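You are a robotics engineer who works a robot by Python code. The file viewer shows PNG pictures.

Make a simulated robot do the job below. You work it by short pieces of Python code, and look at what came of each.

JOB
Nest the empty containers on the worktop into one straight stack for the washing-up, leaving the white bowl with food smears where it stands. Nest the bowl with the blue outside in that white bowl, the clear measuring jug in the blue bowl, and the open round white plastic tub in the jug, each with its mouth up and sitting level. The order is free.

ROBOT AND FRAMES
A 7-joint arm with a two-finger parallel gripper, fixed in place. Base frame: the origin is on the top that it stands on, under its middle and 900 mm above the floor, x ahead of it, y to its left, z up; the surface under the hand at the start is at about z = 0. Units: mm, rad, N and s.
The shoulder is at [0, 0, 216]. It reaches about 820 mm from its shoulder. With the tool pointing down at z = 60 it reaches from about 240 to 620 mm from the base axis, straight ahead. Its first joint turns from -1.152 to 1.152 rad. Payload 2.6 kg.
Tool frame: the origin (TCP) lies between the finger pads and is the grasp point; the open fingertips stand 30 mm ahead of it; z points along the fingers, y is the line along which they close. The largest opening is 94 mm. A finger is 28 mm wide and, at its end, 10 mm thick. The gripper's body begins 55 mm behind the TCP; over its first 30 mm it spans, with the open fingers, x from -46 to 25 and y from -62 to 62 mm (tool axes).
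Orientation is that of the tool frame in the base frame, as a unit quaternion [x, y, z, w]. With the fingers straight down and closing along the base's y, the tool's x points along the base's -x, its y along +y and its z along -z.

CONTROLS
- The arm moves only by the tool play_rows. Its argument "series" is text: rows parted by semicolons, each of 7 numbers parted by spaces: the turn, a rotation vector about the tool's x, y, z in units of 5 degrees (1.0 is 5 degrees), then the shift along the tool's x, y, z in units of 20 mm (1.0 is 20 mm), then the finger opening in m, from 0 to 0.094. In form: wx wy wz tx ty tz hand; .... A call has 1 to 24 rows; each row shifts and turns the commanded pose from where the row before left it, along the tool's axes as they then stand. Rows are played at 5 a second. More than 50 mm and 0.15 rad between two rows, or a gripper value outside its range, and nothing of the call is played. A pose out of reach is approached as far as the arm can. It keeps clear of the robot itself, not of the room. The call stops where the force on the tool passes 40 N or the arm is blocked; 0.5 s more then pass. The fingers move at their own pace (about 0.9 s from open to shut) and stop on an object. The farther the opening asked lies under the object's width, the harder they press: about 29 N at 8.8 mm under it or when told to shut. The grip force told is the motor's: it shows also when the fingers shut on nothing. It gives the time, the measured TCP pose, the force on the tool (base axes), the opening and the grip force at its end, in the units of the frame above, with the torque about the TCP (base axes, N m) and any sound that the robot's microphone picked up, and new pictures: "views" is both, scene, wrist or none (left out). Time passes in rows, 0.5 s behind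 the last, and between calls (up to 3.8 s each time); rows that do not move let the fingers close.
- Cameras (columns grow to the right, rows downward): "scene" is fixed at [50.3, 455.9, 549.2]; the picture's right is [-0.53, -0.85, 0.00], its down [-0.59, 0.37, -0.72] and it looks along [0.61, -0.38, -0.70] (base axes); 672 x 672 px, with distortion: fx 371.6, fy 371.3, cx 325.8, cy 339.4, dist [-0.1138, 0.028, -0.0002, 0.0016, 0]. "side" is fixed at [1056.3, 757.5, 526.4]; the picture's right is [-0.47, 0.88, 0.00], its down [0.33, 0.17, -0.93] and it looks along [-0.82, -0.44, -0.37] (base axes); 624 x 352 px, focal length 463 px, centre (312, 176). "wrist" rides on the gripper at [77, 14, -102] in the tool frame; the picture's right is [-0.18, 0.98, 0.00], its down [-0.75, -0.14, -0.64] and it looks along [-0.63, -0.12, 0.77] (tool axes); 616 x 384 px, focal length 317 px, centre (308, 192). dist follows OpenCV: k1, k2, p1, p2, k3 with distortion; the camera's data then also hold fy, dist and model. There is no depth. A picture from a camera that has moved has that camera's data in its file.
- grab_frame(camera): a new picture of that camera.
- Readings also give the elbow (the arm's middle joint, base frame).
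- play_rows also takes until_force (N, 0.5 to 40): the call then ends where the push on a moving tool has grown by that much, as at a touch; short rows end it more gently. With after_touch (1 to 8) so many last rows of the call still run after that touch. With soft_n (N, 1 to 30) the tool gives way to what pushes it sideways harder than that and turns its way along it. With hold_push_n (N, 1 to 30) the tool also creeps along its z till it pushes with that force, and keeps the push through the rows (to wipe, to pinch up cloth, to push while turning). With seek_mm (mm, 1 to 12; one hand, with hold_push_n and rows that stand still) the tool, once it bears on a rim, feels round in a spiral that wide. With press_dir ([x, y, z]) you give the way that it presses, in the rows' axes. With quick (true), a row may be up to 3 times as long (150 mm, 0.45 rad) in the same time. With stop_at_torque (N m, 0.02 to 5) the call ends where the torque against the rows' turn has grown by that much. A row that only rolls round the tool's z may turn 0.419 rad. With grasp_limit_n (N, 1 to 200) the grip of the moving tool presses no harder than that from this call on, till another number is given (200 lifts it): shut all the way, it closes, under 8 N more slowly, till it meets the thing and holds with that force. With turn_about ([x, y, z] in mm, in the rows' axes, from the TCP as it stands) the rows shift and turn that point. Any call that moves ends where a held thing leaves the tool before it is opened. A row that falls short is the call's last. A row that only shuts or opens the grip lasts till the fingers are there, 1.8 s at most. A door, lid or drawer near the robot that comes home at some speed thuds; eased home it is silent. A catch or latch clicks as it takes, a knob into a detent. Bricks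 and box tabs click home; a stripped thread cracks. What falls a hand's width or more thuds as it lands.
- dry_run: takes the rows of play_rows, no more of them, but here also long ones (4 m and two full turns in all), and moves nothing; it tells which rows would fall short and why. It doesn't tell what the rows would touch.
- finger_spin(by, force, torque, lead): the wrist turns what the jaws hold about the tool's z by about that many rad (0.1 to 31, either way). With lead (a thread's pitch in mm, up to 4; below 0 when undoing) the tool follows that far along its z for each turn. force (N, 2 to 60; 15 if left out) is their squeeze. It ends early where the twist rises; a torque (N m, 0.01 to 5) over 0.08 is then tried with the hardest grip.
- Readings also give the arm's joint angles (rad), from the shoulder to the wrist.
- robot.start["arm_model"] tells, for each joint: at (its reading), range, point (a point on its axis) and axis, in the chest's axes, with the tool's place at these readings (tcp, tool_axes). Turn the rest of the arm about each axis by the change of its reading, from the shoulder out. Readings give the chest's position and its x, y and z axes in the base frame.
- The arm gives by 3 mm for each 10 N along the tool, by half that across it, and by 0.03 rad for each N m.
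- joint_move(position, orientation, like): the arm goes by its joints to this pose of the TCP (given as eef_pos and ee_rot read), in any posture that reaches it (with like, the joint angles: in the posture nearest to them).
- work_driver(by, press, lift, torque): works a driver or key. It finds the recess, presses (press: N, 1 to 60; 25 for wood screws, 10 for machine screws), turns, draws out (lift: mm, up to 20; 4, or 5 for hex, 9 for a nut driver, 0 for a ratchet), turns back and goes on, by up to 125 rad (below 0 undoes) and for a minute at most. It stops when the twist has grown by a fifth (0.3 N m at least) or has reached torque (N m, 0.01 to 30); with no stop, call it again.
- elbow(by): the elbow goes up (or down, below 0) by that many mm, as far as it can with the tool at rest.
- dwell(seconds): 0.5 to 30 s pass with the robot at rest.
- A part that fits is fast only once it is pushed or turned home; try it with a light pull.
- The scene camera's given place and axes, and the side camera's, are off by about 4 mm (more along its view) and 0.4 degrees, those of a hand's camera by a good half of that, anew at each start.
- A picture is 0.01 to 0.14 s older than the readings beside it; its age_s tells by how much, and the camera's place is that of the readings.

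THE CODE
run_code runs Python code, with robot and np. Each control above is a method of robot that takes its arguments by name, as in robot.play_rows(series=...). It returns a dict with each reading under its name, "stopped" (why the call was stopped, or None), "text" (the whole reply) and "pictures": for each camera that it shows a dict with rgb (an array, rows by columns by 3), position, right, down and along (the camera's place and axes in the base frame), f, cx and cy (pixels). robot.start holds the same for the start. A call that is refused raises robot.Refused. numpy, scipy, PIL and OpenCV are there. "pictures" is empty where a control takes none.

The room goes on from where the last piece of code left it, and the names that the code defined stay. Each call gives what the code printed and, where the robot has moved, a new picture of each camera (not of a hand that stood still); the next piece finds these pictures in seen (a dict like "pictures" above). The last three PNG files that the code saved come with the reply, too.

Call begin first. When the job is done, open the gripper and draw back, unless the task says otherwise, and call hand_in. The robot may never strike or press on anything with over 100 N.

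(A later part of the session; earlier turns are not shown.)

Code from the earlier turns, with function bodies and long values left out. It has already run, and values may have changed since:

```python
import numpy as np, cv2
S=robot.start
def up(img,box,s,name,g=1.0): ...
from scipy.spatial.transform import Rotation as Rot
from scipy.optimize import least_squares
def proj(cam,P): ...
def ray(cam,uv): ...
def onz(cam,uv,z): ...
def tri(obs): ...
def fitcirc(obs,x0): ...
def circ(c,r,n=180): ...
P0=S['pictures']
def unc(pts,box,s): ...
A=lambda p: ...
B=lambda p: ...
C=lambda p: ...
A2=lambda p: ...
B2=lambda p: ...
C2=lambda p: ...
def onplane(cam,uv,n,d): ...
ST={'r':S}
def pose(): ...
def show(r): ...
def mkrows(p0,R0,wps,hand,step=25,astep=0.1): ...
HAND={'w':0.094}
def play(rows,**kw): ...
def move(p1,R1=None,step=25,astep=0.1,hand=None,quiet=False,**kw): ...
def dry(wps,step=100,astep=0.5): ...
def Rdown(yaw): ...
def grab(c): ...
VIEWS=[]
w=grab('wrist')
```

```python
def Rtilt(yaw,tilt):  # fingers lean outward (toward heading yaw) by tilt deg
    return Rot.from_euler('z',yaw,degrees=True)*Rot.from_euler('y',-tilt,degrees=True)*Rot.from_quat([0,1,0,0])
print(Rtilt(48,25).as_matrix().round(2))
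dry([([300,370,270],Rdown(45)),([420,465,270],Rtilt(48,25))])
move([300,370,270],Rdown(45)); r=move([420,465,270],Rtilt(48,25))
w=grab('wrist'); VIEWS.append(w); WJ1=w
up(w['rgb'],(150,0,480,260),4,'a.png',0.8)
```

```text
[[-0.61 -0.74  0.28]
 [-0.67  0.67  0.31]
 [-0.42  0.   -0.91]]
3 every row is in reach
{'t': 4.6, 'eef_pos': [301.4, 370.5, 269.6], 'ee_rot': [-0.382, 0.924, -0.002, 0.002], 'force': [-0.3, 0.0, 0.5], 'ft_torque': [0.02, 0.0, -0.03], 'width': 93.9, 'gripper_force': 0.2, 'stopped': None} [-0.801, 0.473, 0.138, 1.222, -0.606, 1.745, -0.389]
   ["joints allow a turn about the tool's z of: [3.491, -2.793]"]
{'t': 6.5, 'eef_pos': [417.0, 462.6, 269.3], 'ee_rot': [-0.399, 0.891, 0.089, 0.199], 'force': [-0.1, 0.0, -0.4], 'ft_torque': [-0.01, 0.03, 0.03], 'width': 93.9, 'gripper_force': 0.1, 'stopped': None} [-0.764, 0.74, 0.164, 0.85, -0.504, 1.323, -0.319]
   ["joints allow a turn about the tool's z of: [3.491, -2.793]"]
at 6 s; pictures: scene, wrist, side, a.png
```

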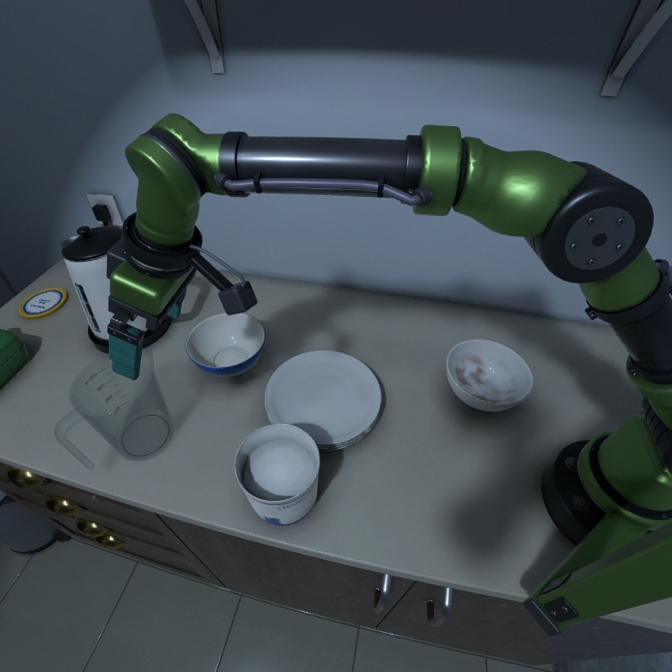

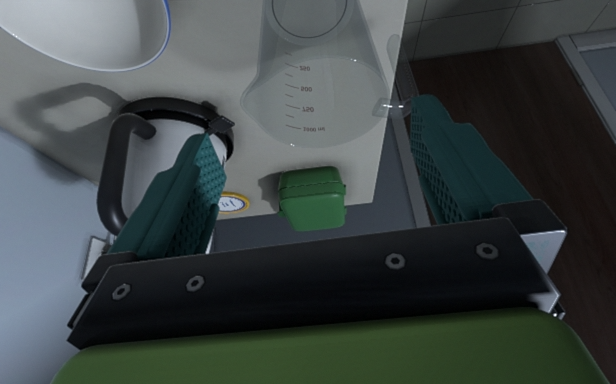

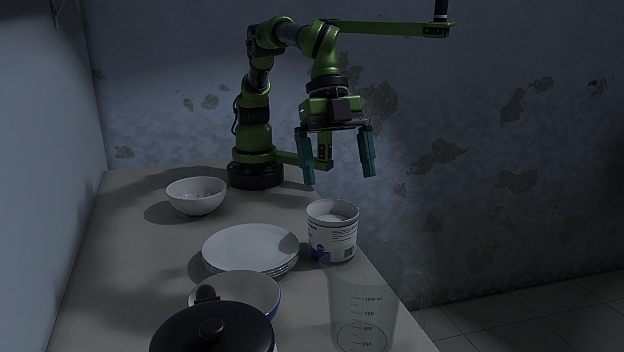

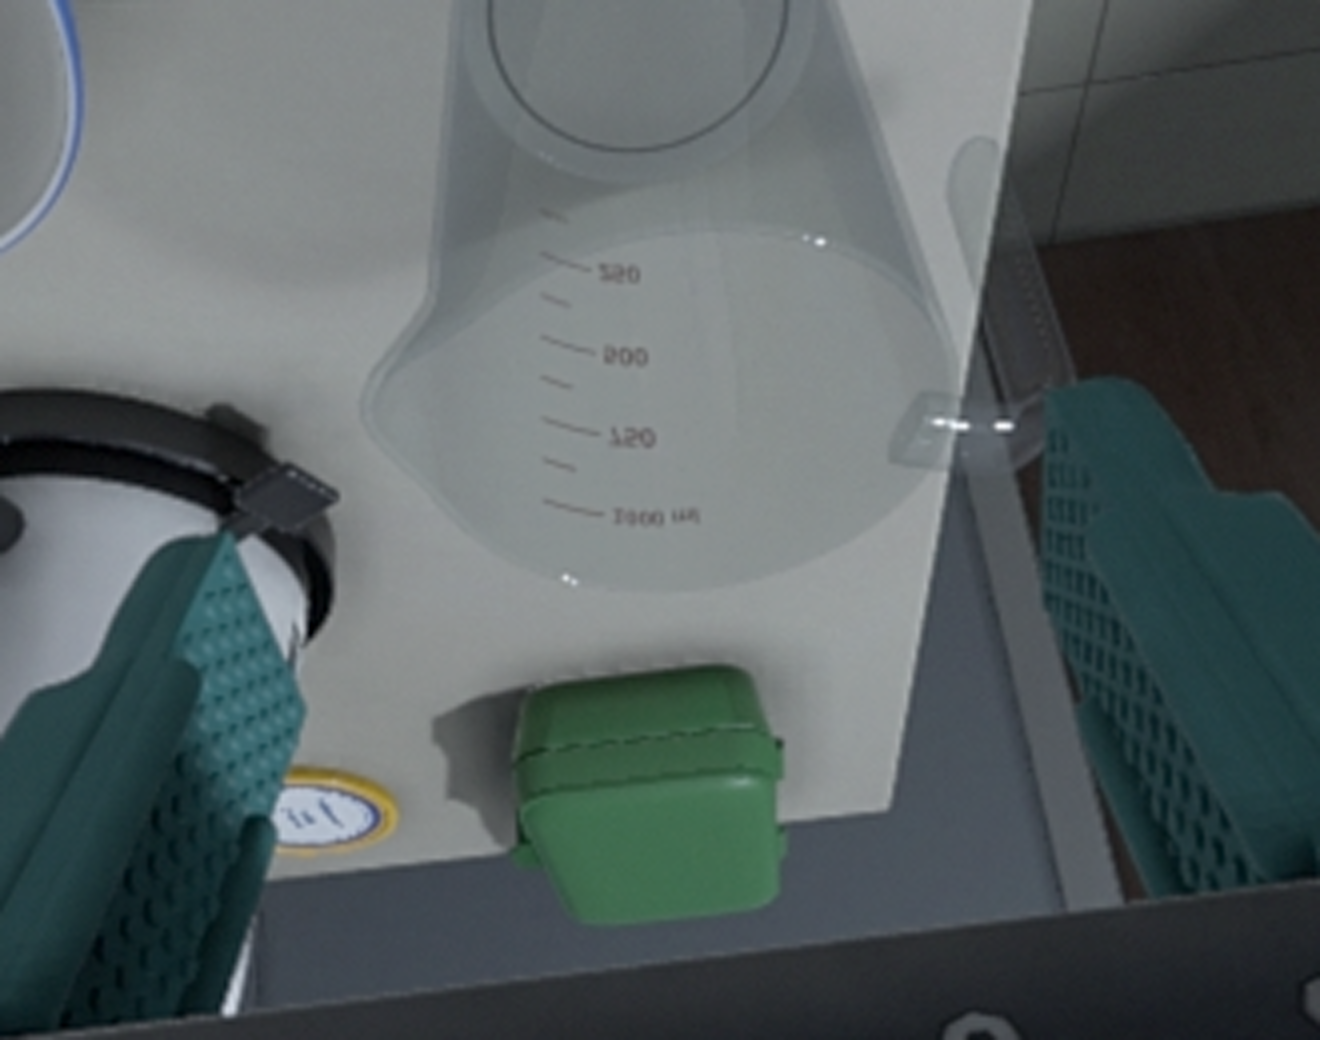

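```python
def still(n=2,hand=None,quiet=False,**kw):
    if hand is not None: HAND['w']=hand
    r=play(['0 0 0 0 0 0 %.4f'%HAND['w']]*n,**kw)
    if not quiet: show(r)
    return r
print(WJ1['position'],seen['wrist']['position'])
r=robot.dwell(seconds=0.5); ST['r']=r; show(r)
still()
WJ1=grab('wrist'); print(WJ1['position'])
up(WJ1['rgb'],(220,0,430,160),6,'a.png',1.2)
move([478,315,210],Rtilt(32,12)); still()
WB1=grab('wrist')
up(WB1['rgb'],(150,0,480,260),4,'b.png',0.8)
```

```text
[332.  387.5 329.2] [332.  387.5 329.2]
{'t': 7.0, 'eef_pos': [416.9, 463.0, 269.4], 'ee_rot': [-0.399, 0.891, 0.089, 0.199], 'force': [0.0, -0.5, -0.8], 'ft_torque': [-0.04, -0.01, 0.01], 'width': 93.9, 'gripper_force': 0.2, 'stopped': None} [-0.764, 0.74, 0.164, 0.85, -0.504, 1.323, -0.319]
   ['mean force: [0.05, -0.11, 0.09]']
{'t': 7.4, 'eef_pos': [416.9, 462.9, 269.5], 'ee_rot': [-0.399, 0.891, 0.089, 0.199], 'force': [0.3, 0.6, 0.1], 'ft_torque': [0.0, 0.01, 0.01], 'width': 93.9, 'gripper_force': 0.0, 'stopped': None} [-0.764, 0.74, 0.164, 0.85, -0.504, 1.323, -0.319]
   ['mean force: [0.23, 0.06, 0.02]', "joints allow a turn about the tool's z of: [3.491, -2.793]"]
[331.9 387.8 329.3]
{'t': 9.3, 'eef_pos': [477.3, 317.6, 208.7], 'ee_rot': [-0.273, 0.956, 0.032, 0.099], 'force': [-1.1, -0.9, -0.9], 'ft_torque': [-0.03, 0.03, 0.01], 'width': 93.9, 'gripper_force': 0.1, 'stopped': None} [-0.541, 0.707, 0.086, 1.049, -0.463, 1.396, -0.333]
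   ["joints allow a turn about the tool's z of: [3.84, -2.793]"]
{'t': 9.8, 'eef_pos': [477.6, 317.8, 208.8], 'ee_rot': [-0.274, 0.956, 0.031, 0.099], 'force': [0.1, 0.3, 0.1], 'ft_torque': [0.01, 0.01, -0.04], 'width': 93.9, 'gripper_force': 0.0, 'stopped': None} [-0.543, 0.709, 0.086, 1.045, -0.464, 1.398, -0.335]
   ['mean force: [-0.05, -0.09, 0.22]', "joints allow a turn about the tool's z of: [3.84, -2.793]"]
at 10 s; pictures: scene, wrist, side, a.png, b.png
```

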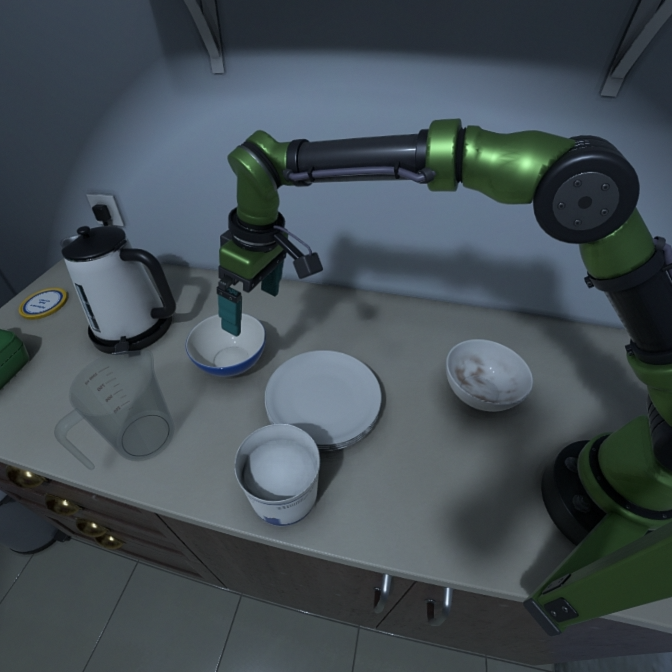

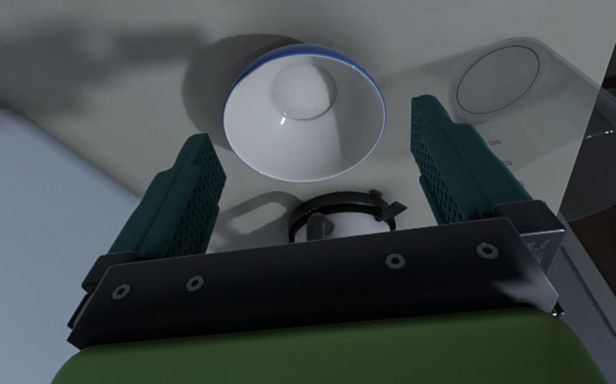

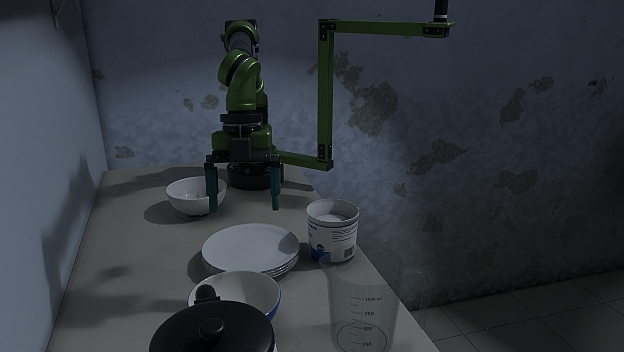

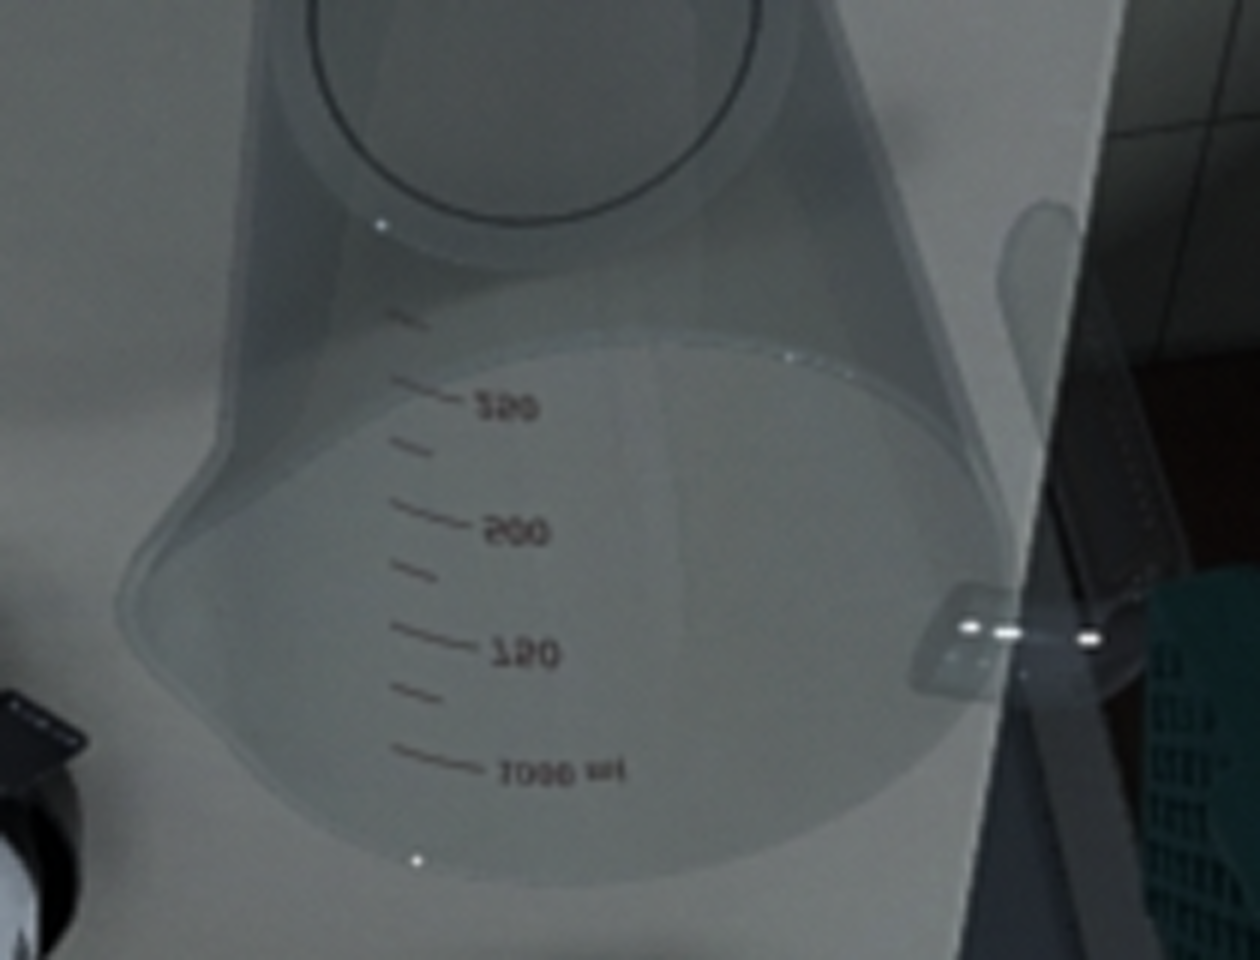

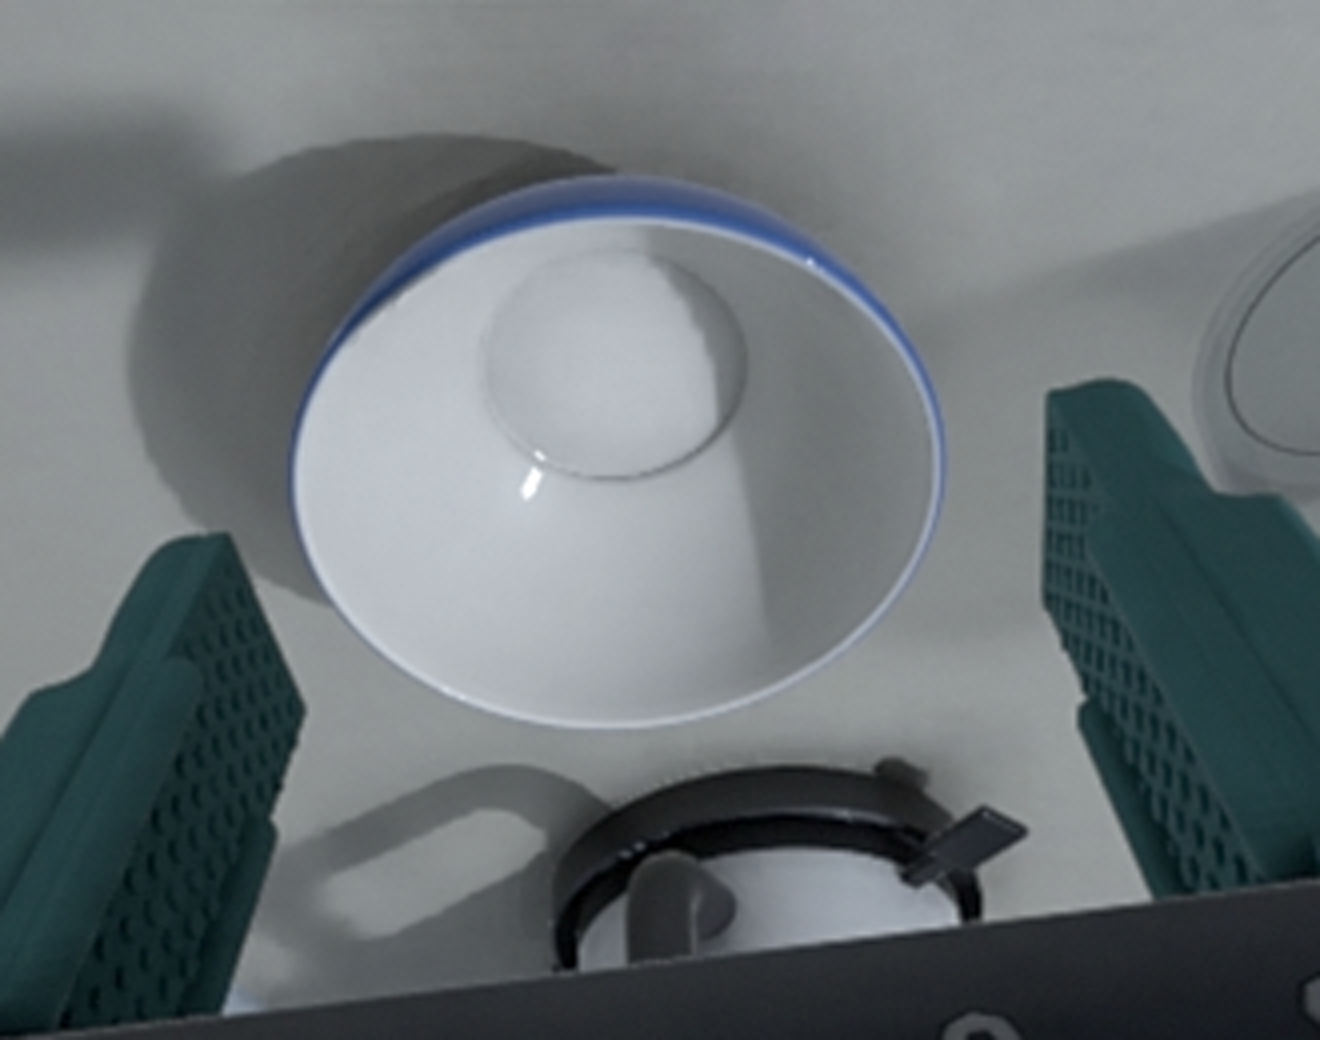

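```python
D=lambda p:unc(p,(150,0),4)
obs_blue=[(WB1,D([(295,480),(312,385),(380,300),(480,238),(620,217),(750,238),(850,290),(915,370),(938,460),(915,555),(850,640),(750,700),(620,724),(480,703),(370,630),(315,555)])),
(P0['scene'],A([(470,200),(605,98),(706,170),(575,263),(520,123),(680,116),(660,234),(495,242)])),(P0['side'],B([(234,600),(430,485),(602,575),(320,506),(540,504),(579,630)])),(P0['wrist'],C([(660,435),(750,369),(829,425),(690,386),(805,386)]))]
print('blue rim',fitcirc(obs_blue,[567,352,70,73]))
print('blue floor',fitcirc([(WB1,D([(483,370),(620,480),(747,370),(620,250),(700,445),(535,455),(700,280),(520,285)])),(P0['scene'],A([(553,240),(610,200),(650,215),(575,210)])),(P0['wrist'],C([(700,385),(735,418),(772,385),(760,408)]))],[567,352,10,35]))
E=lambda p:unc(p,(220,0),6)
print('jug rim',fitcirc([(WJ1,E([(650,335),(790,355),(900,400),(980,490),(1015,590),(990,700),(900,785),(750,860),(580,885),(417,858),(500,360)])),(P0['scene'],A([(120,340),(150,280),(200,240),(135,385),(180,405),(238,402)])),(P0['side'],B([(1100,470),(970,541),(1060,515),(880,522),(960,385),(1060,415)]))],[490,545,147,58]))
print('jug ring',fitcirc([(WJ1,E([(312,20),(350,135),(430,200),(530,222),(640,192),(720,115),(757,20)])),(P0['scene'],A([(276,485),(365,405),(418,445),(325,528),(305,430),(390,500)])),(P0['side'],B([(828,752),(920,692),(1027,765),(860,705),(995,715)])),(VIEWS[0],[(328,200),(351,183),(375,200),(351,218)])],[490,545,3,40]))
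print('tub rim',fitcirc([(VIEWS[1],D([(322,370),(385,160),(510,45),(650,12),(830,60),(945,180),(990,340),(930,510),(800,620),(650,660),(490,620),(370,500)])),(P0['scene'],A2([(120,450),(175,290),(320,160),(490,113),(690,175),(797,400),(740,570),(600,690),(440,732),(250,680),(160,575)])),(P0['side'],B2([(167,240),(280,160),(430,140),(600,170),(688,250),(600,345),(430,372),(250,335)]))],[277,388,108,54]))
move([330,80,220],Rdown(10)); move([255,0,200],Rdown(0)); still()
WW1=grab('wrist')
up(WW1['rgb'],(150,0,480,260),4,'a.png',0.8)
```

```text
blue rim (array([565.3, 352.8,  69.9,  72.1]), np.float64(1.09))
blue floor (array([562. , 352.4,  18.3,  33.1]), np.float64(0.89))
jug rim (array([488.8, 545.2, 148.2,  58.5]), np.float64(1.25))
jug ring (array([489. , 546.1,   3.7,  39.7]), np.float64(0.77))
tub rim (array([275.8, 388.7, 108.9,  52.7]), np.float64(1.2))
{'t': 12.6, 'eef_pos': [329.2, 78.3, 219.2], 'ee_rot': [-0.085, 0.996, -0.001, 0.001], 'force': [0.7, -0.1, 0.0], 'ft_torque': [0.02, 0.02, 0.0], 'width': 93.9, 'gripper_force': 0.1, 'stopped': None} [-0.284, 0.056, -0.052, 1.946, -0.377, 1.342, -0.318]
   ["joints allow a turn about the tool's z of: [3.316, -2.618]"]
{'t': 14.1, 'eef_pos': [256.0, 0.9, 201.8], 'ee_rot': [-0.002, 1.0, 0.0, 0.0], 'force': [-0.8, 0.1, -0.2], 'ft_torque': [0.03, -0.01, 0.02], 'width': 93.9, 'gripper_force': 0.1, 'stopped': None} [-0.175, -0.19, -0.155, 2.257, -0.384, 1.262, -0.314]
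   ["joints allow a turn about the tool's z of: [3.491, -2.793]"]
{'t': 14.5, 'eef_pos': [256.1, 0.9, 201.8], 'ee_rot': [-0.002, 1.0, -0.001, -0.001], 'force': [0.4, -0.2, -0.2], 'ft_torque': [0.02, -0.02, 0.0], 'width': 93.9, 'gripper_force': 0.0, 'stopped': None} [-0.176, -0.188, -0.154, 2.255, -0.386, 1.264, -0.314]
   ['mean force: [0.33, 0.45, 0.03]', "joints allow a turn about the tool's z of: [3.491, -2.793]"]
at 15 s; pictures: scene, wrist, side, a.png
```

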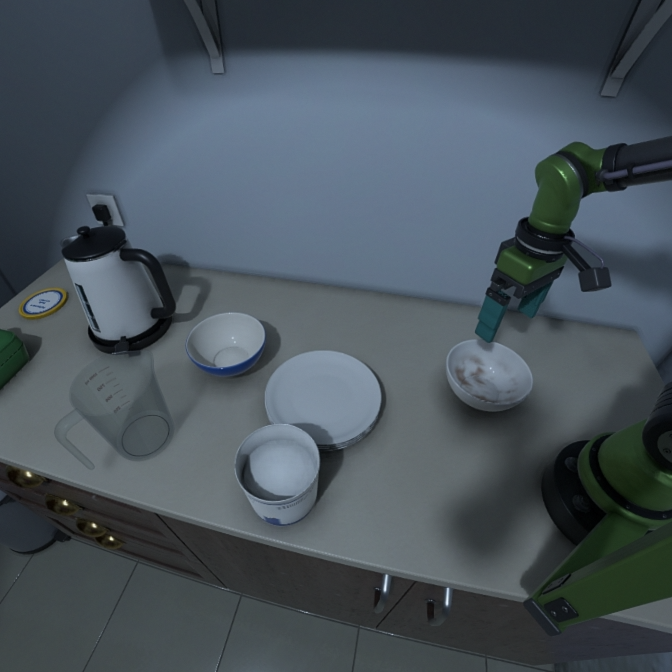

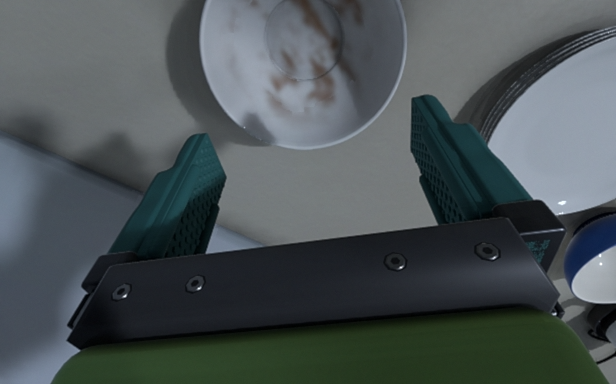

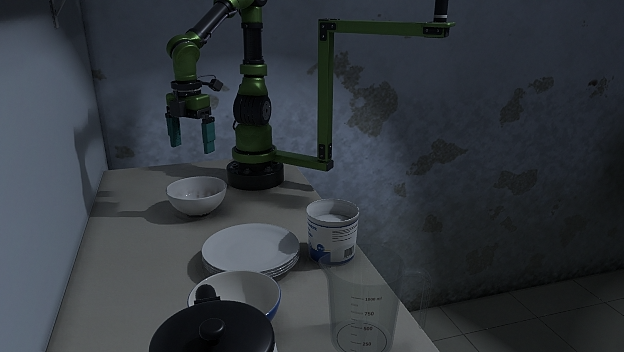

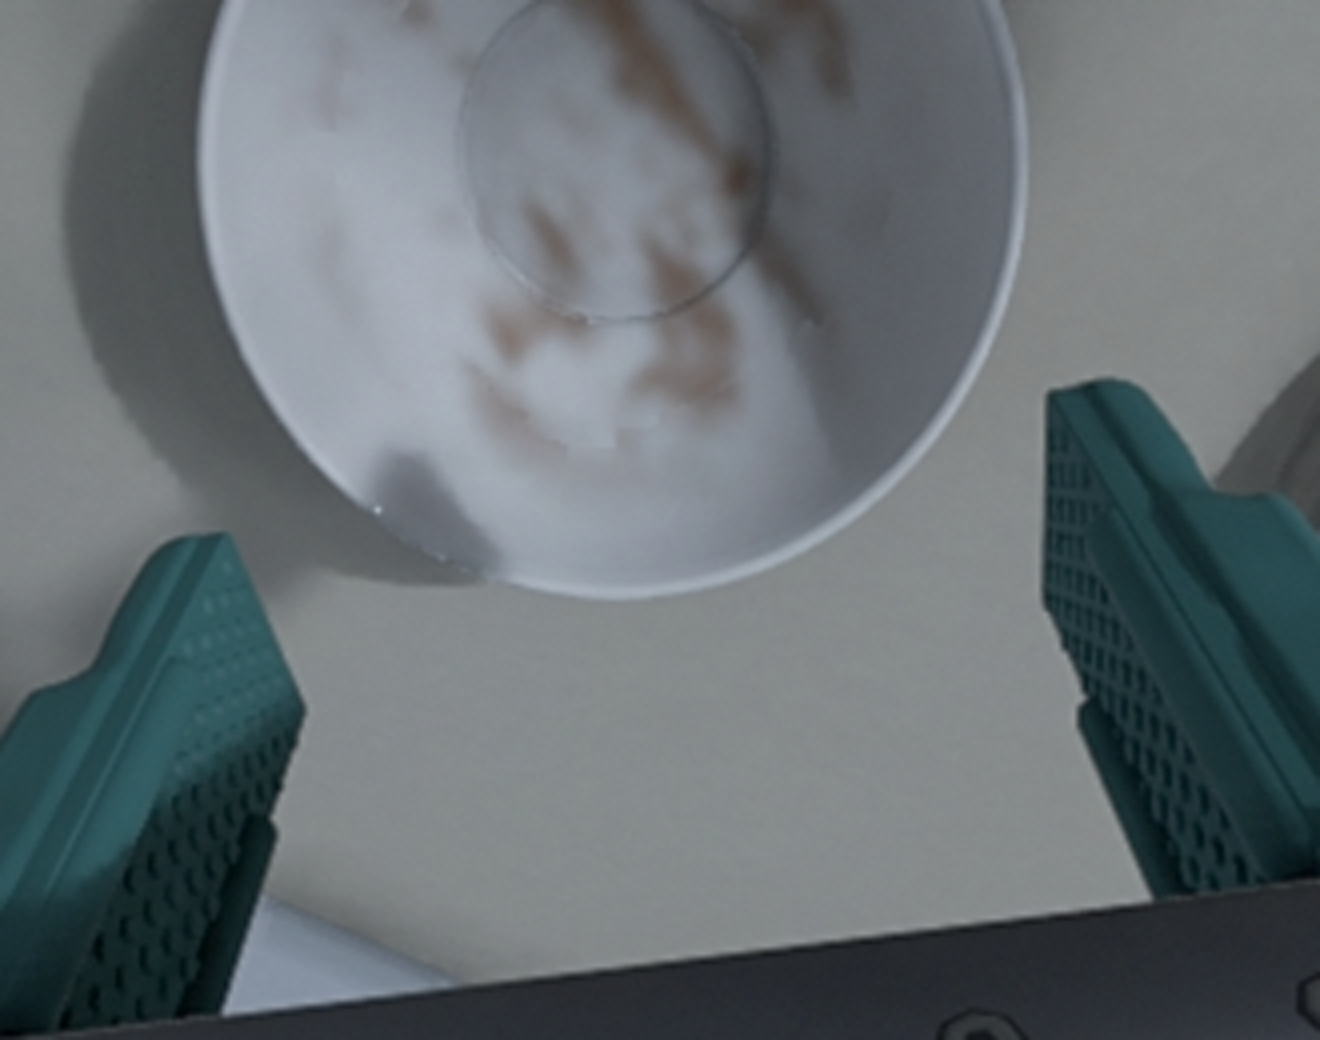

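```python
move([262,-20,200],Rdown(90)); still()
WW2=grab('wrist')
up(WW2['rgb'],(150,0,480,260),4,'a.png',0.8)
up(P0['scene']['rgb'],(430,325,550,425),10,'b.png',0.8)
up(P0['side']['rgb'],(155,165,240,225),14,'c.png',0.6)
```

```text
{'t': 18.4, 'eef_pos': [261.7, -20.0, 202.3], 'ee_rot': [-0.706, 0.708, 0.001, 0.0], 'force': [0.6, -0.1, 0.2], 'ft_torque': [-0.01, 0.02, -0.02], 'width': 93.9, 'gripper_force': 0.1, 'stopped': None} [-0.304, -0.171, -0.349, 2.234, -0.415, 1.262, -1.927]
   ["joints allow a turn about the tool's z of: [5.061, -1.222]"]
{'t': 18.8, 'eef_pos': [261.8, -20.1, 202.4], 'ee_rot': [-0.706, 0.708, 0.001, 0.0], 'force': [0.1, -0.1, 0.1], 'ft_torque': [0.02, -0.01, -0.02], 'width': 93.9, 'gripper_force': 0.0, 'stopped': None} [-0.304, -0.171, -0.349, 2.234, -0.415, 1.262, -1.925]
   ['mean force: [-0.1, -0.15, 0.43]', "joints allow a turn about the tool's z of: [5.061, -1.222]"]
at 19 s; pictures: scene, wrist, side, a.png, b.png, c.png
```

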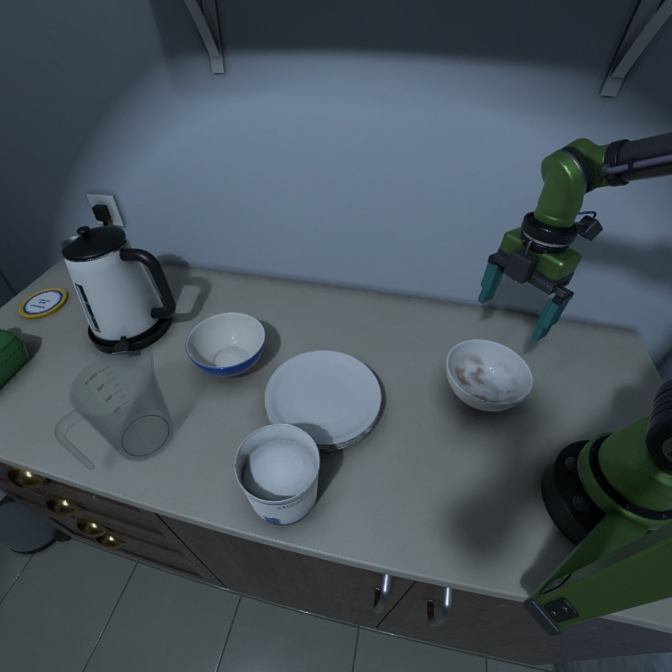

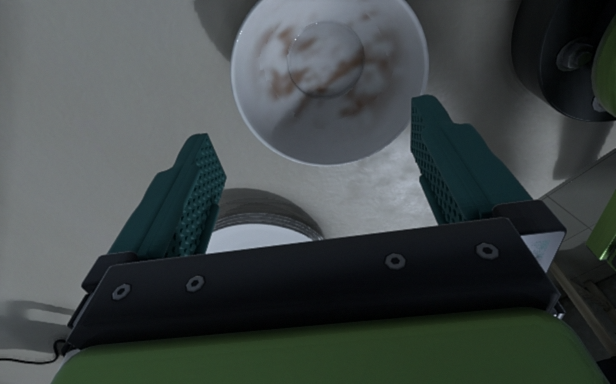

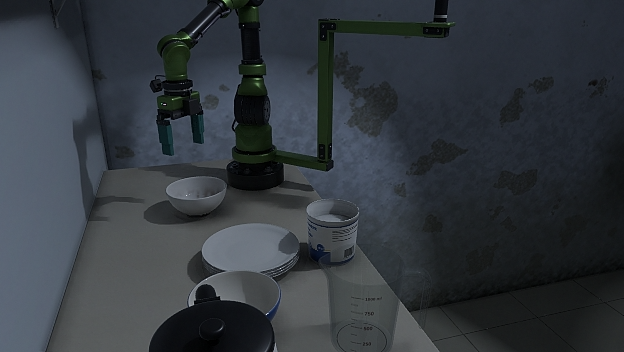

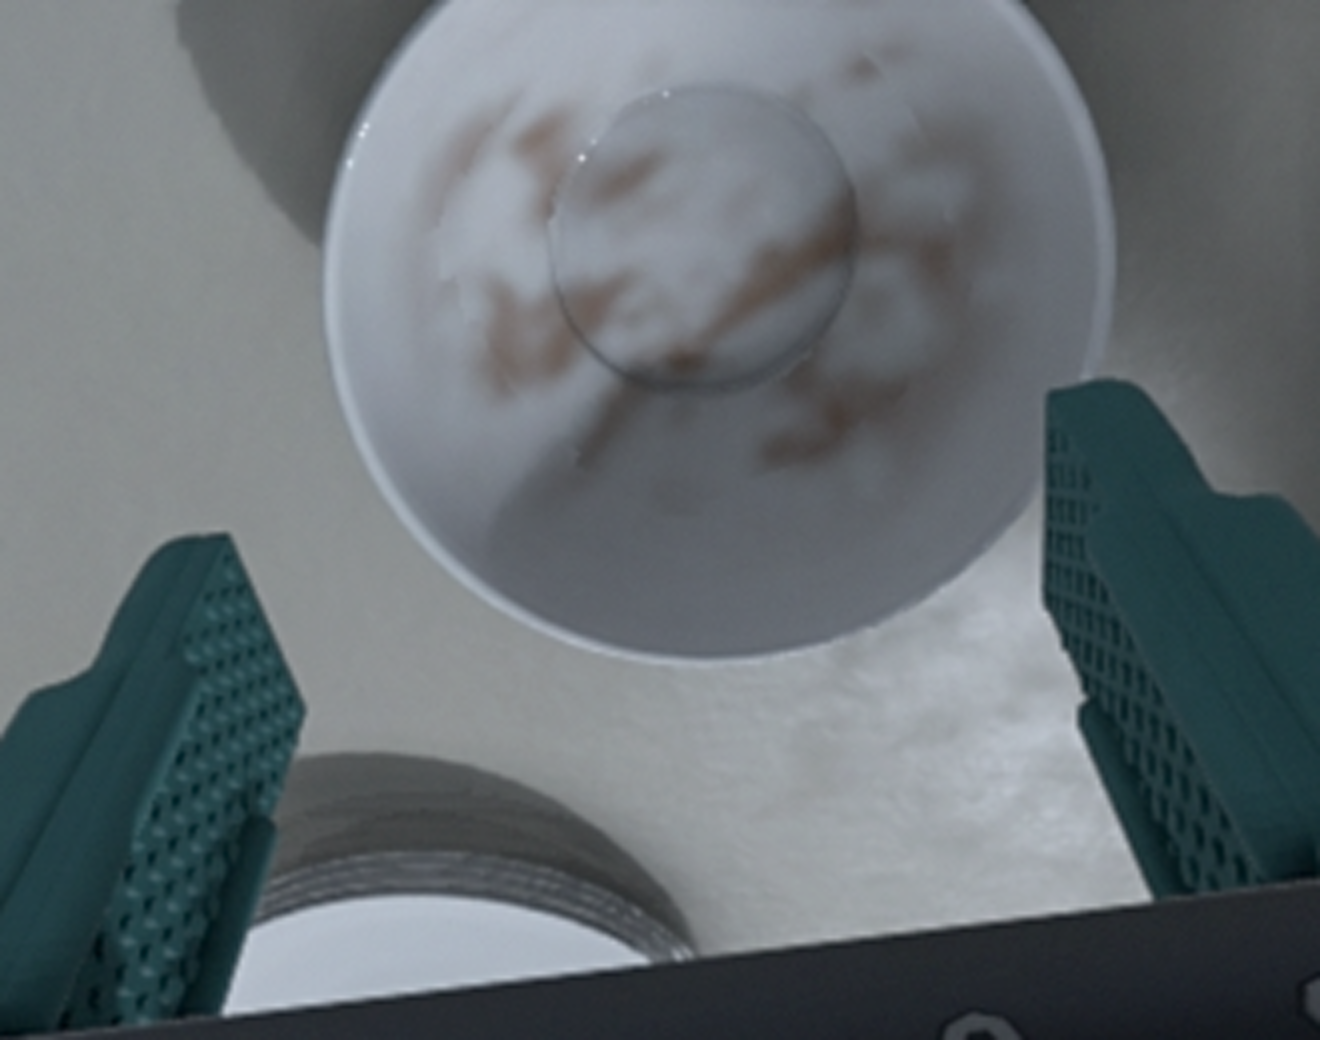

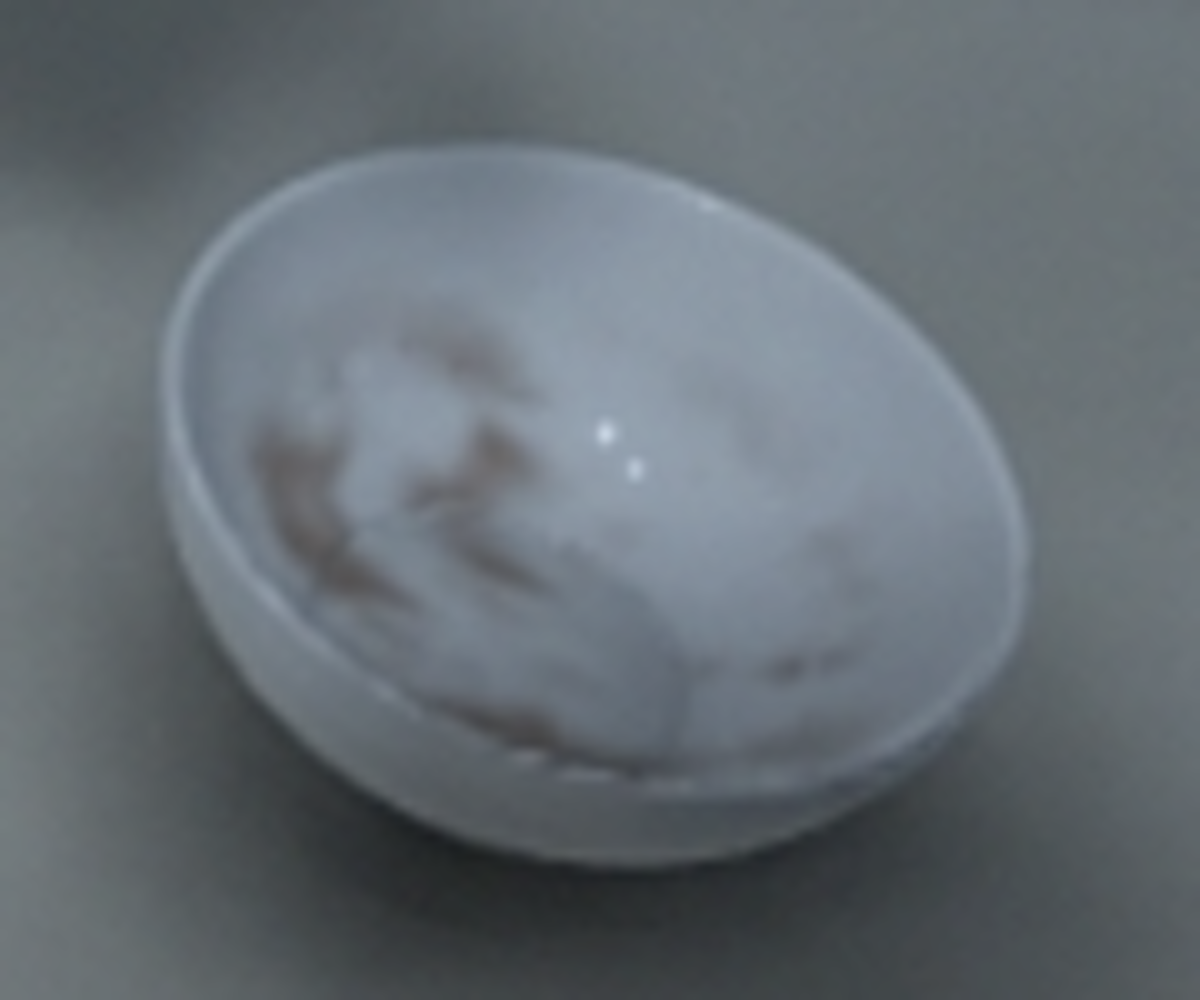

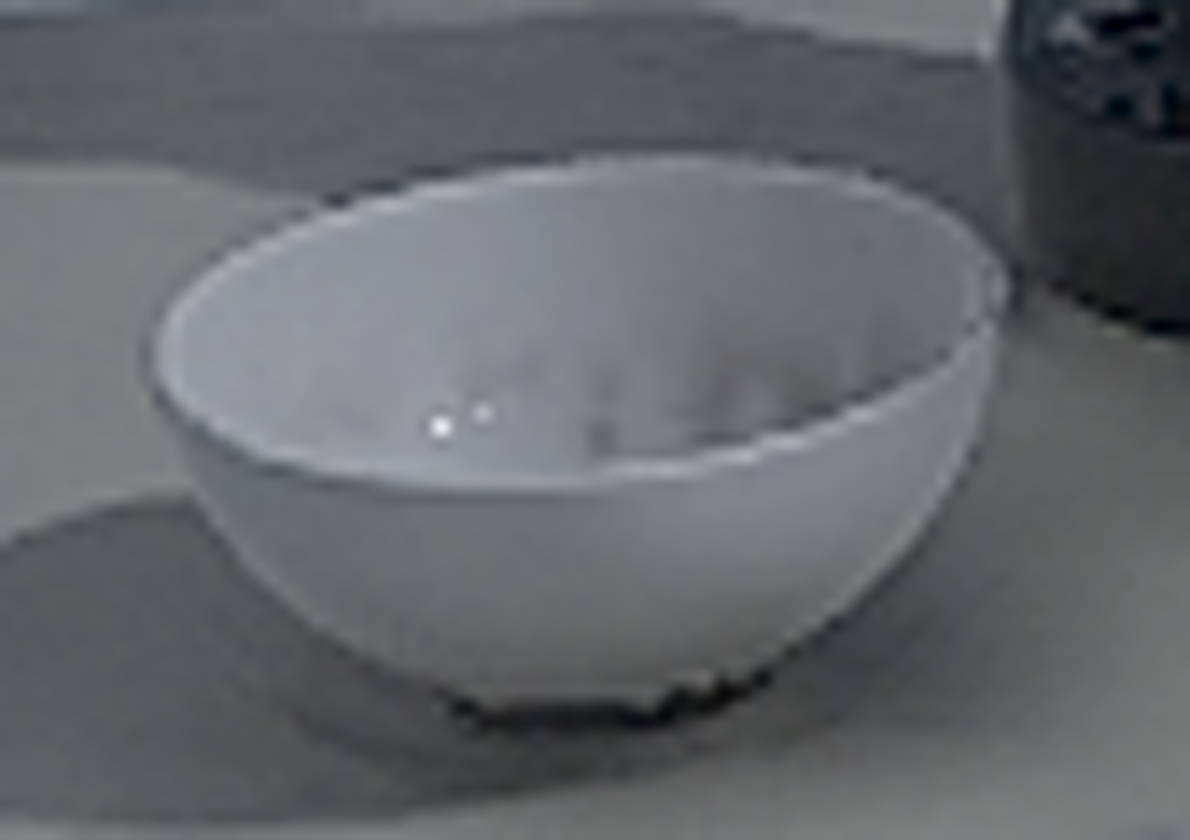

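```python
F=lambda p:unc(p,(430,325),10); G=lambda p:unc(p,(155,165),14)
def kind(cam): return {672:'scene',352:'side',384:'wrist'}[cam['rgb'].shape[0]]
CORR={'scene':np.zeros(6),'side':np.zeros(6),'wrist':np.zeros(6)}
def fix(cam,corr=None):
    c=(corr or CORR)[kind(cam)]
    M=np.stack([cam['right'],cam['down'],cam['along']],1)
    o=dict(cam); o['position']=cam['position']+M@c[:3]
    M2=M@Rot.from_rotvec(np.radians(c[3:])).as_matrix()
    o['right'],o['down'],o['along']=M2.T
    return o
def cres(cam,uv,c,r,n=(0,0)):
    # pixel-ish distance from points to a circle (centre c, radius r, normal tilt n)
    N=np.array([n[0],n[1],1.]);N/=np.linalg.norm(N)
    a=np.linspace(0,2*np.pi,360,endpoint=False)
    e1=np.cross([0,1,0],N);e1/=np.linalg.norm(e1);e2=np.cross(N,e1)
    q=proj(cam,np.array(c)+r*(np.cos(a)[:,None]*e1+np.sin(a)[:,None]*e2))
    uv=np.array(uv,float)
    d=np.linalg.norm(q[None]-uv[:,None],axis=2); i=d.argmin(1)
    t=q[(i+1)%360]-q[i-1]; t/=np.linalg.norm(t,axis=1,keepdims=True)
    e=uv-q[i]; return t[:,0]*e[:,1]-t[:,1]*e[:,0]
OBS={
'white':[(WW1,D([(228,10),(204,150),(235,330),(310,450),(378,510),(490,573),(620,594),(760,567),(880,495),(975,370),(1020,180),(992,10)])),
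 (WW2,D([(445,10),(365,130),(331,290),(365,445),(450,565),(570,635),(700,655),(840,632),(980,550),(1095,360),(1106,250),(1080,110),(1020,10)])),
 (P0['scene'],F([(173,380),(215,255),(330,175),(490,152),(708,205),(880,310),(990,440),(1018,560),(960,700),(850,765),(700,788),(580,775),(390,692),(260,585),(190,470)])),
 (P0['side'],G([(165,360),(230,270),(420,190),(670,165),(870,190),(995,280),(950,360),(760,450),(540,485),(320,462),(210,415)]))],
'whitefloor':[(WW1,D([(460,150),(490,240),(550,300),(620,320),(700,297),(755,230),(773,150),(745,45),(490,45)])),(WW2,D([(552,240),(582,158),(666,92),(760,93),(835,150),(858,230),(830,330),(760,380),(690,390),(600,350)])),(P0['scene'],F([(688,700),(660,615),(570,545)]))],
'blue':obs_blue,
'bluefloor':[(WB1,D([(483,370),(620,480),(747,370),(620,250),(700,445),(535,455),(700,280),(520,285)])),(P0['scene'],A([(553,240),(610,200),(650,215),(575,210)])),(P0['wrist'],C([(700,385),(735,418),(772,385),(760,408)]))],
'jug':[(WJ1,E([(650,335),(790,355),(900,400),(980,490),(1010,590),(985,697),(897,780),(748,855),(580,880),(417,858),(500,360)])),(P0['scene'],A([(122,340),(152,281),(201,242),(137,384),(180,403),(238,402)])),(P0['side'],B([(1098,470),(970,541),(1060,515),(880,522),(960,387),(1060,417)]))],
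'jugring':[(WJ1,E([(312,20),(350,135),(430,200),(530,222),(640,192),(720,115),(757,20)])),(P0['scene'],A([(276,485),(365,405),(418,445),(325,528),(305,430),(390,500)])),(P0['side'],B([(828,752),(920,692),(1027,765),(860,705),(995,715)])),(VIEWS[0],[(327.5,200),(351,183),(375,200),(351,218)])],
'tub':[(VIEWS[1],D([(322,370),(385,160),(510,45),(650,12),(830,60),(945,180),(990,340),(930,510),(800,620),(650,660),(490,620),(370,500)])),(P0['scene'],A2([(120,450),(175,290),(320,160),(490,113),(690,175),(797,400),(740,570),(600,690),(440,732),(250,680),(160,575)])),(P0['side'],B2([(167,240),(280,160),(430,140),(600,170),(688,250),(600,345),(430,372),(250,335)])),(P0['wrist'],C2([(325,15),(170,190),(112,400),(160,610),(300,735),(470,772),(690,700),(860,520),(945,270),(910,95)]))],
'tubfill':[(VIEWS[1],D([(378,300),(430,440),(520,520),(640,553),(790,520),(895,400),(925,270),(890,150)])),(P0['scene'],A2([(180,520),(215,400),(300,295),(480,232),(620,258),(720,335)])),(P0['side'],B2([(280,305),(400,288),(500,292),(600,320)])),(P0['wrist'],C2([(770,20),(828,200),(780,420),(665,570),(450,665),(250,615)]))]}
X0={'white':[251,2,72,73],'whitefloor':[251,2,12,33],'blue':[565,352,70,72],'bluefloor':[565,352,12,33],'jug':[489,545,148,58],'jugring':[489,545,3,40],'tub':[276,388,108,53],'tubfill':[276,388,76,50]}
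names=list(OBS)
def ba(p):
    corr={'scene':p[:6],'side':p[6:12],'wrist':p[12:18]}
    o=[p[:3]/3,p[3:6]/0.3,p[6:9]/3,p[9:12]/0.3,p[12:15]/1.7,p[15:18]/0.2]
    for j,nm in enumerate(names):
        q=p[18+4*j:22+4*j]
        for cam,uv in OBS[nm]: o.append(cres(fix(cam,corr),uv,q[:3],q[3])/0.7)
    return np.concatenate(o)
r=least_squares(ba,np.concatenate([np.zeros(18)]+[X0[n] for n in names]),loss='soft_l1')
p=r.x; print(np.sqrt(np.mean(r.fun[18:]**2))*0.7)
CORR={'scene':p[:6],'side':p[6:12],'wrist':p[12:18]}
for k in CORR: print(k,CORR[k].round(2))
FIT={nm:p[18+4*j:22+4*j] for j,nm in enumerate(names)}
for k in FIT: print(k,FIT[k].round(1))
```

```text
0.5380315617395085
scene [ 0.1   0.35 -0.52 -0.35  0.04 -0.14]
side [ 0.88  0.29 -6.01 -0.06 -0.14 -0.16]
wrist [-0.33 -0.81 -3.62 -0.03 -0.13 -0.08]
white [250.7  -6.3  67.1  73.2]
whitefloor [250.   -6.   10.7  34. ]
blue [566.6 352.3  66.4  73.5]
bluefloor [566.1 352.8   9.3  34.1]
jug [488.5 545.7 144.7  58.3]
jugring [489.5 546.1  -1.   40.4]
tub [275.5 387.9 106.   54. ]
tubfill [275.9 387.9  73.1  50. ]
at 19 s; pictures: none, as the robot has not moved
```

```python
def prof(cam,uvs,c,zs):
    cam=fix(cam); out=[]
    for z in zs:
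        P=onz(cam,uvs,z); out.append(np.linalg.norm(P[:,:2]-np.array(c[:2]),axis=1).min())
    return np.round(out,1)
def dens(p,n=20):
    p=np.array(p,float); from scipy.interpolate import splprep,splev
    t,_=splprep(p.T,s=0,k=min(2,len(p)-1)); return np.array(splev(np.linspace(0,1,200),t)).T
zs=np.arange(10,70,5)
print(zs)
print(prof(P0['side'],G(dens([(152,365),(190,470),(250,570),(330,640),(440,695),(560,705)])),FIT['white'],zs))
print(prof(P0['side'],G(dens([(1005,300),(985,420),(930,520),(850,610),(770,672),(660,700)])),FIT['white'],zs))
print(prof(P0['scene'],F(dens([(162,400),(175,530),(235,665),(350,780),(490,848),(630,868),(800,835),(930,750)])),FIT['white'],zs))
zs=np.arange(10,150,15);print(zs)
print('jug L',prof(WJ1,E(dens([(252,0),(238,220),(218,430)])),FIT['jug'],zs))
print('jug R',prof(WJ1,E(dens([(835,0),(920,250),(1005,510)])),FIT['jug'],zs))
print('jug side L',prof(P0['side'],B(dens([(792,520),(798,640),(806,760)])),FIT['jug'],zs))
print('jug side R',prof(P0['side'],B(dens([(1097,500),(1075,640),(1054,780)])),FIT['jug'],zs))
zs=np.arange(5,110,10);print(zs)
print('tub L',prof(P0['side'],B2(dens([(163,245),(172,450),(185,660),(215,725),(280,775)])),FIT['tub'],zs))
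print('tub R',prof(P0['side'],B2(dens([(692,260),(672,480),(650,700),(625,750),(540,795)])),FIT['tub'],zs))
print('tub scene',prof(P0['scene'],A2(dens([(120,500),(215,680),(310,835),(400,905),(500,927),(620,895),(720,825),(775,720),(790,540)])),FIT['tub'],zs))
print('handle top',tri([(fix(P0['scene']),A([(95,440)])),(fix(P0['side']),B([(1185,495)])),(fix(P0['wrist']),C([(1182,322)]))]))
print('handle tip',tri([(fix(P0['scene']),A([(185,562)])),(fix(P0['wrist']),C([(1102,245)])),(fix(WJ1),E([(1045,225)]))]))
print('spout',tri([(fix(P0['scene']),A([(360,215)])),(fix(P0['side']),B([(756,445)])),(fix(WJ1),E([(118,600)]))]))
```

```text
[10 15 20 25 30 35 40 45 50 55 60 65]
[43.  50.5 55.2 59.4 63.  65.7 67.9 69.6 71.  72.3 73.4 74.3]
[44.  49.1 53.8 58.1 61.9 65.2 68.2 70.5 72.3 73.6 74.4 74.9]
[46.  50.3 54.5 58.5 62.1 64.9 67.3 69.3 71.  72.3 73.4 74.6]
[ 10  25  40  55  70  85 100 115 130 145]
jug L [51.8 52.5 53.3 54.2 55.2 56.2 57.4 59.  63.5 70.7]
jug R [52.1 51.3 52.2 53.3 54.3 55.3 56.2 57.2 58.1 58.9]
jug side L [50.3 51.3 52.4 53.4 54.3 55.2 56.  56.8 62.7 74.7]
jug side R [52.5 53.2 54.  54.7 55.5 56.3 57.2 58.  58.9 62.5]
[  5  15  25  35  45  55  65  75  85  95 105]
tub L [49.4 52.4 53.9 54.1 54.  53.9 54.  54.1 54.5 54.9 55.5]
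tub R [49.6 51.7 52.3 52.1 51.9 51.9 52.  52.3 52.6 53.2 53.9]
tub scene [48.3 49.5 50.2 50.6 51.1 51.5 51.9 52.4 52.8 53.3 53.7]
handle top [453.79489367 628.02418104 130.31625783]
handle tip [448.42207981 630.99238946  32.12008965]
spout [518.49900011 481.05855803 144.0252979 ]
at 19 s; pictures: none, as the robot has not moved
```

```python
def Rrim(head,lean,roll=0):
    # tool y points along heading 'head' (toward the vessel's middle), fingers lean toward it by 'lean'; roll about tool y
    return Rot.from_euler('z',head-90,degrees=True)*Rot.from_euler('x',lean,degrees=True)*Rot.from_euler('y',roll,degrees=True)*Rot.from_quat([0,1,0,0])
def hd(a): return np.array([np.cos(np.radians(a)),np.sin(np.radians(a)),0])
print(Rrim(32,13).as_matrix().round(2))
Rb=Rrim(32,13)
cb=np.array([566.6,352.3,0]); cw=np.array([250.7,-6.3,0])
gb=cb-75.4*hd(32)+[0,0,80]
pre=gb-45*Rb.as_matrix()[:,2]
gw=cw-75.4*hd(90)+[0,0,97]
print(gb,pre,gw)
dry([([400,150,220],Rdown(10)),(pre+[0,0,60],Rb),(gb,Rb),(gb+[0,0,120],Rb),(gw+[0,0,110],Rrim(90,13)),(gw,Rrim(90,13))])
move([400,150,220],Rdown(10),hand=0.03); move(pre+[0,0,50],Rb); move(pre,Rb,step=15); move(pre,Rb); still()
```

```text
[[-0.53  0.83  0.19]
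 [ 0.85  0.52  0.12]
 [ 0.    0.22 -0.97]]
[502.65717355 312.34408748  80.        ] [494.07255445 306.9798221  123.84665292] [250.7 -81.7  97. ]
17 every row is in reach
{'t': 22.0, 'eef_pos': [399.9, 150.5, 218.1], 'ee_rot': [-0.086, 0.996, -0.003, -0.001], 'force': [0.1, -0.5, 0.6], 'ft_torque': [0.02, -0.01, -0.03], 'width': 29.4, 'gripper_force': 0.0, 'stopped': None} [-0.559, 0.34, -0.25, 1.595, -0.332, 1.445, -0.293]
   ["joints allow a turn about the tool's z of: [3.491, -2.793]"]
{'t': 25.1, 'eef_pos': [492.8, 306.0, 174.3], 'ee_rot': [0.481, 0.869, 0.103, 0.055], 'force': [0.4, 0.6, 0.1], 'ft_torque': [0.02, 0.02, 0.0], 'width': 29.4, 'gripper_force': 0.1, 'stopped': None} [-0.778, 0.763, -0.414, 1.122, -0.016, 1.272, 1.033]
   ["joints allow a turn about the tool's z of: [2.443, -4.363]"]
{'t': 26.2, 'eef_pos': [493.5, 307.9, 124.4], 'ee_rot': [0.481, 0.87, 0.099, 0.054], 'force': [0.5, -0.1, 0.7], 'ft_torque': [0.0, 0.03, 0.05], 'width': 29.4, 'gripper_force': 0.0, 'stopped': None} [-0.771, 0.827, -0.391, 1.173, 0.042, 1.143, 1.061]
   ["joints allow a turn about the tool's z of: [2.269, -4.538]"]
{'t': 26.6, 'eef_pos': [495.9, 307.4, 124.8], 'ee_rot': [0.48, 0.87, 0.099, 0.055], 'force': [0.3, 0.4, 0.3], 'ft_torque': [0.02, 0.03, 0.01], 'width': 29.4, 'gripper_force': 0.1, 'stopped': None} [-0.77, 0.827, -0.391, 1.169, 0.042, 1.143, 1.059]
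   ["joints allow a turn about the tool's z of: [2.269, -4.538]"]
{'t': 27.1, 'eef_pos': [495.9, 307.4, 124.7], 'ee_rot': [0.48, 0.87, 0.099, 0.055], 'force': [-0.3, 0.0, -0.7], 'ft_torque': [0.0, -0.01, -0.01], 'width': 29.4, 'gripper_force': 0.0, 'stopped': None} [-0.77, 0.827, -0.391, 1.169, 0.042, 1.143, 1.059]
   ['mean force: [-0.16, -0.03, 0.4]', "joints allow a turn about the tool's z of: [2.269, -4.538]"]
at 27 s; pictures: scene, wrist, side
```

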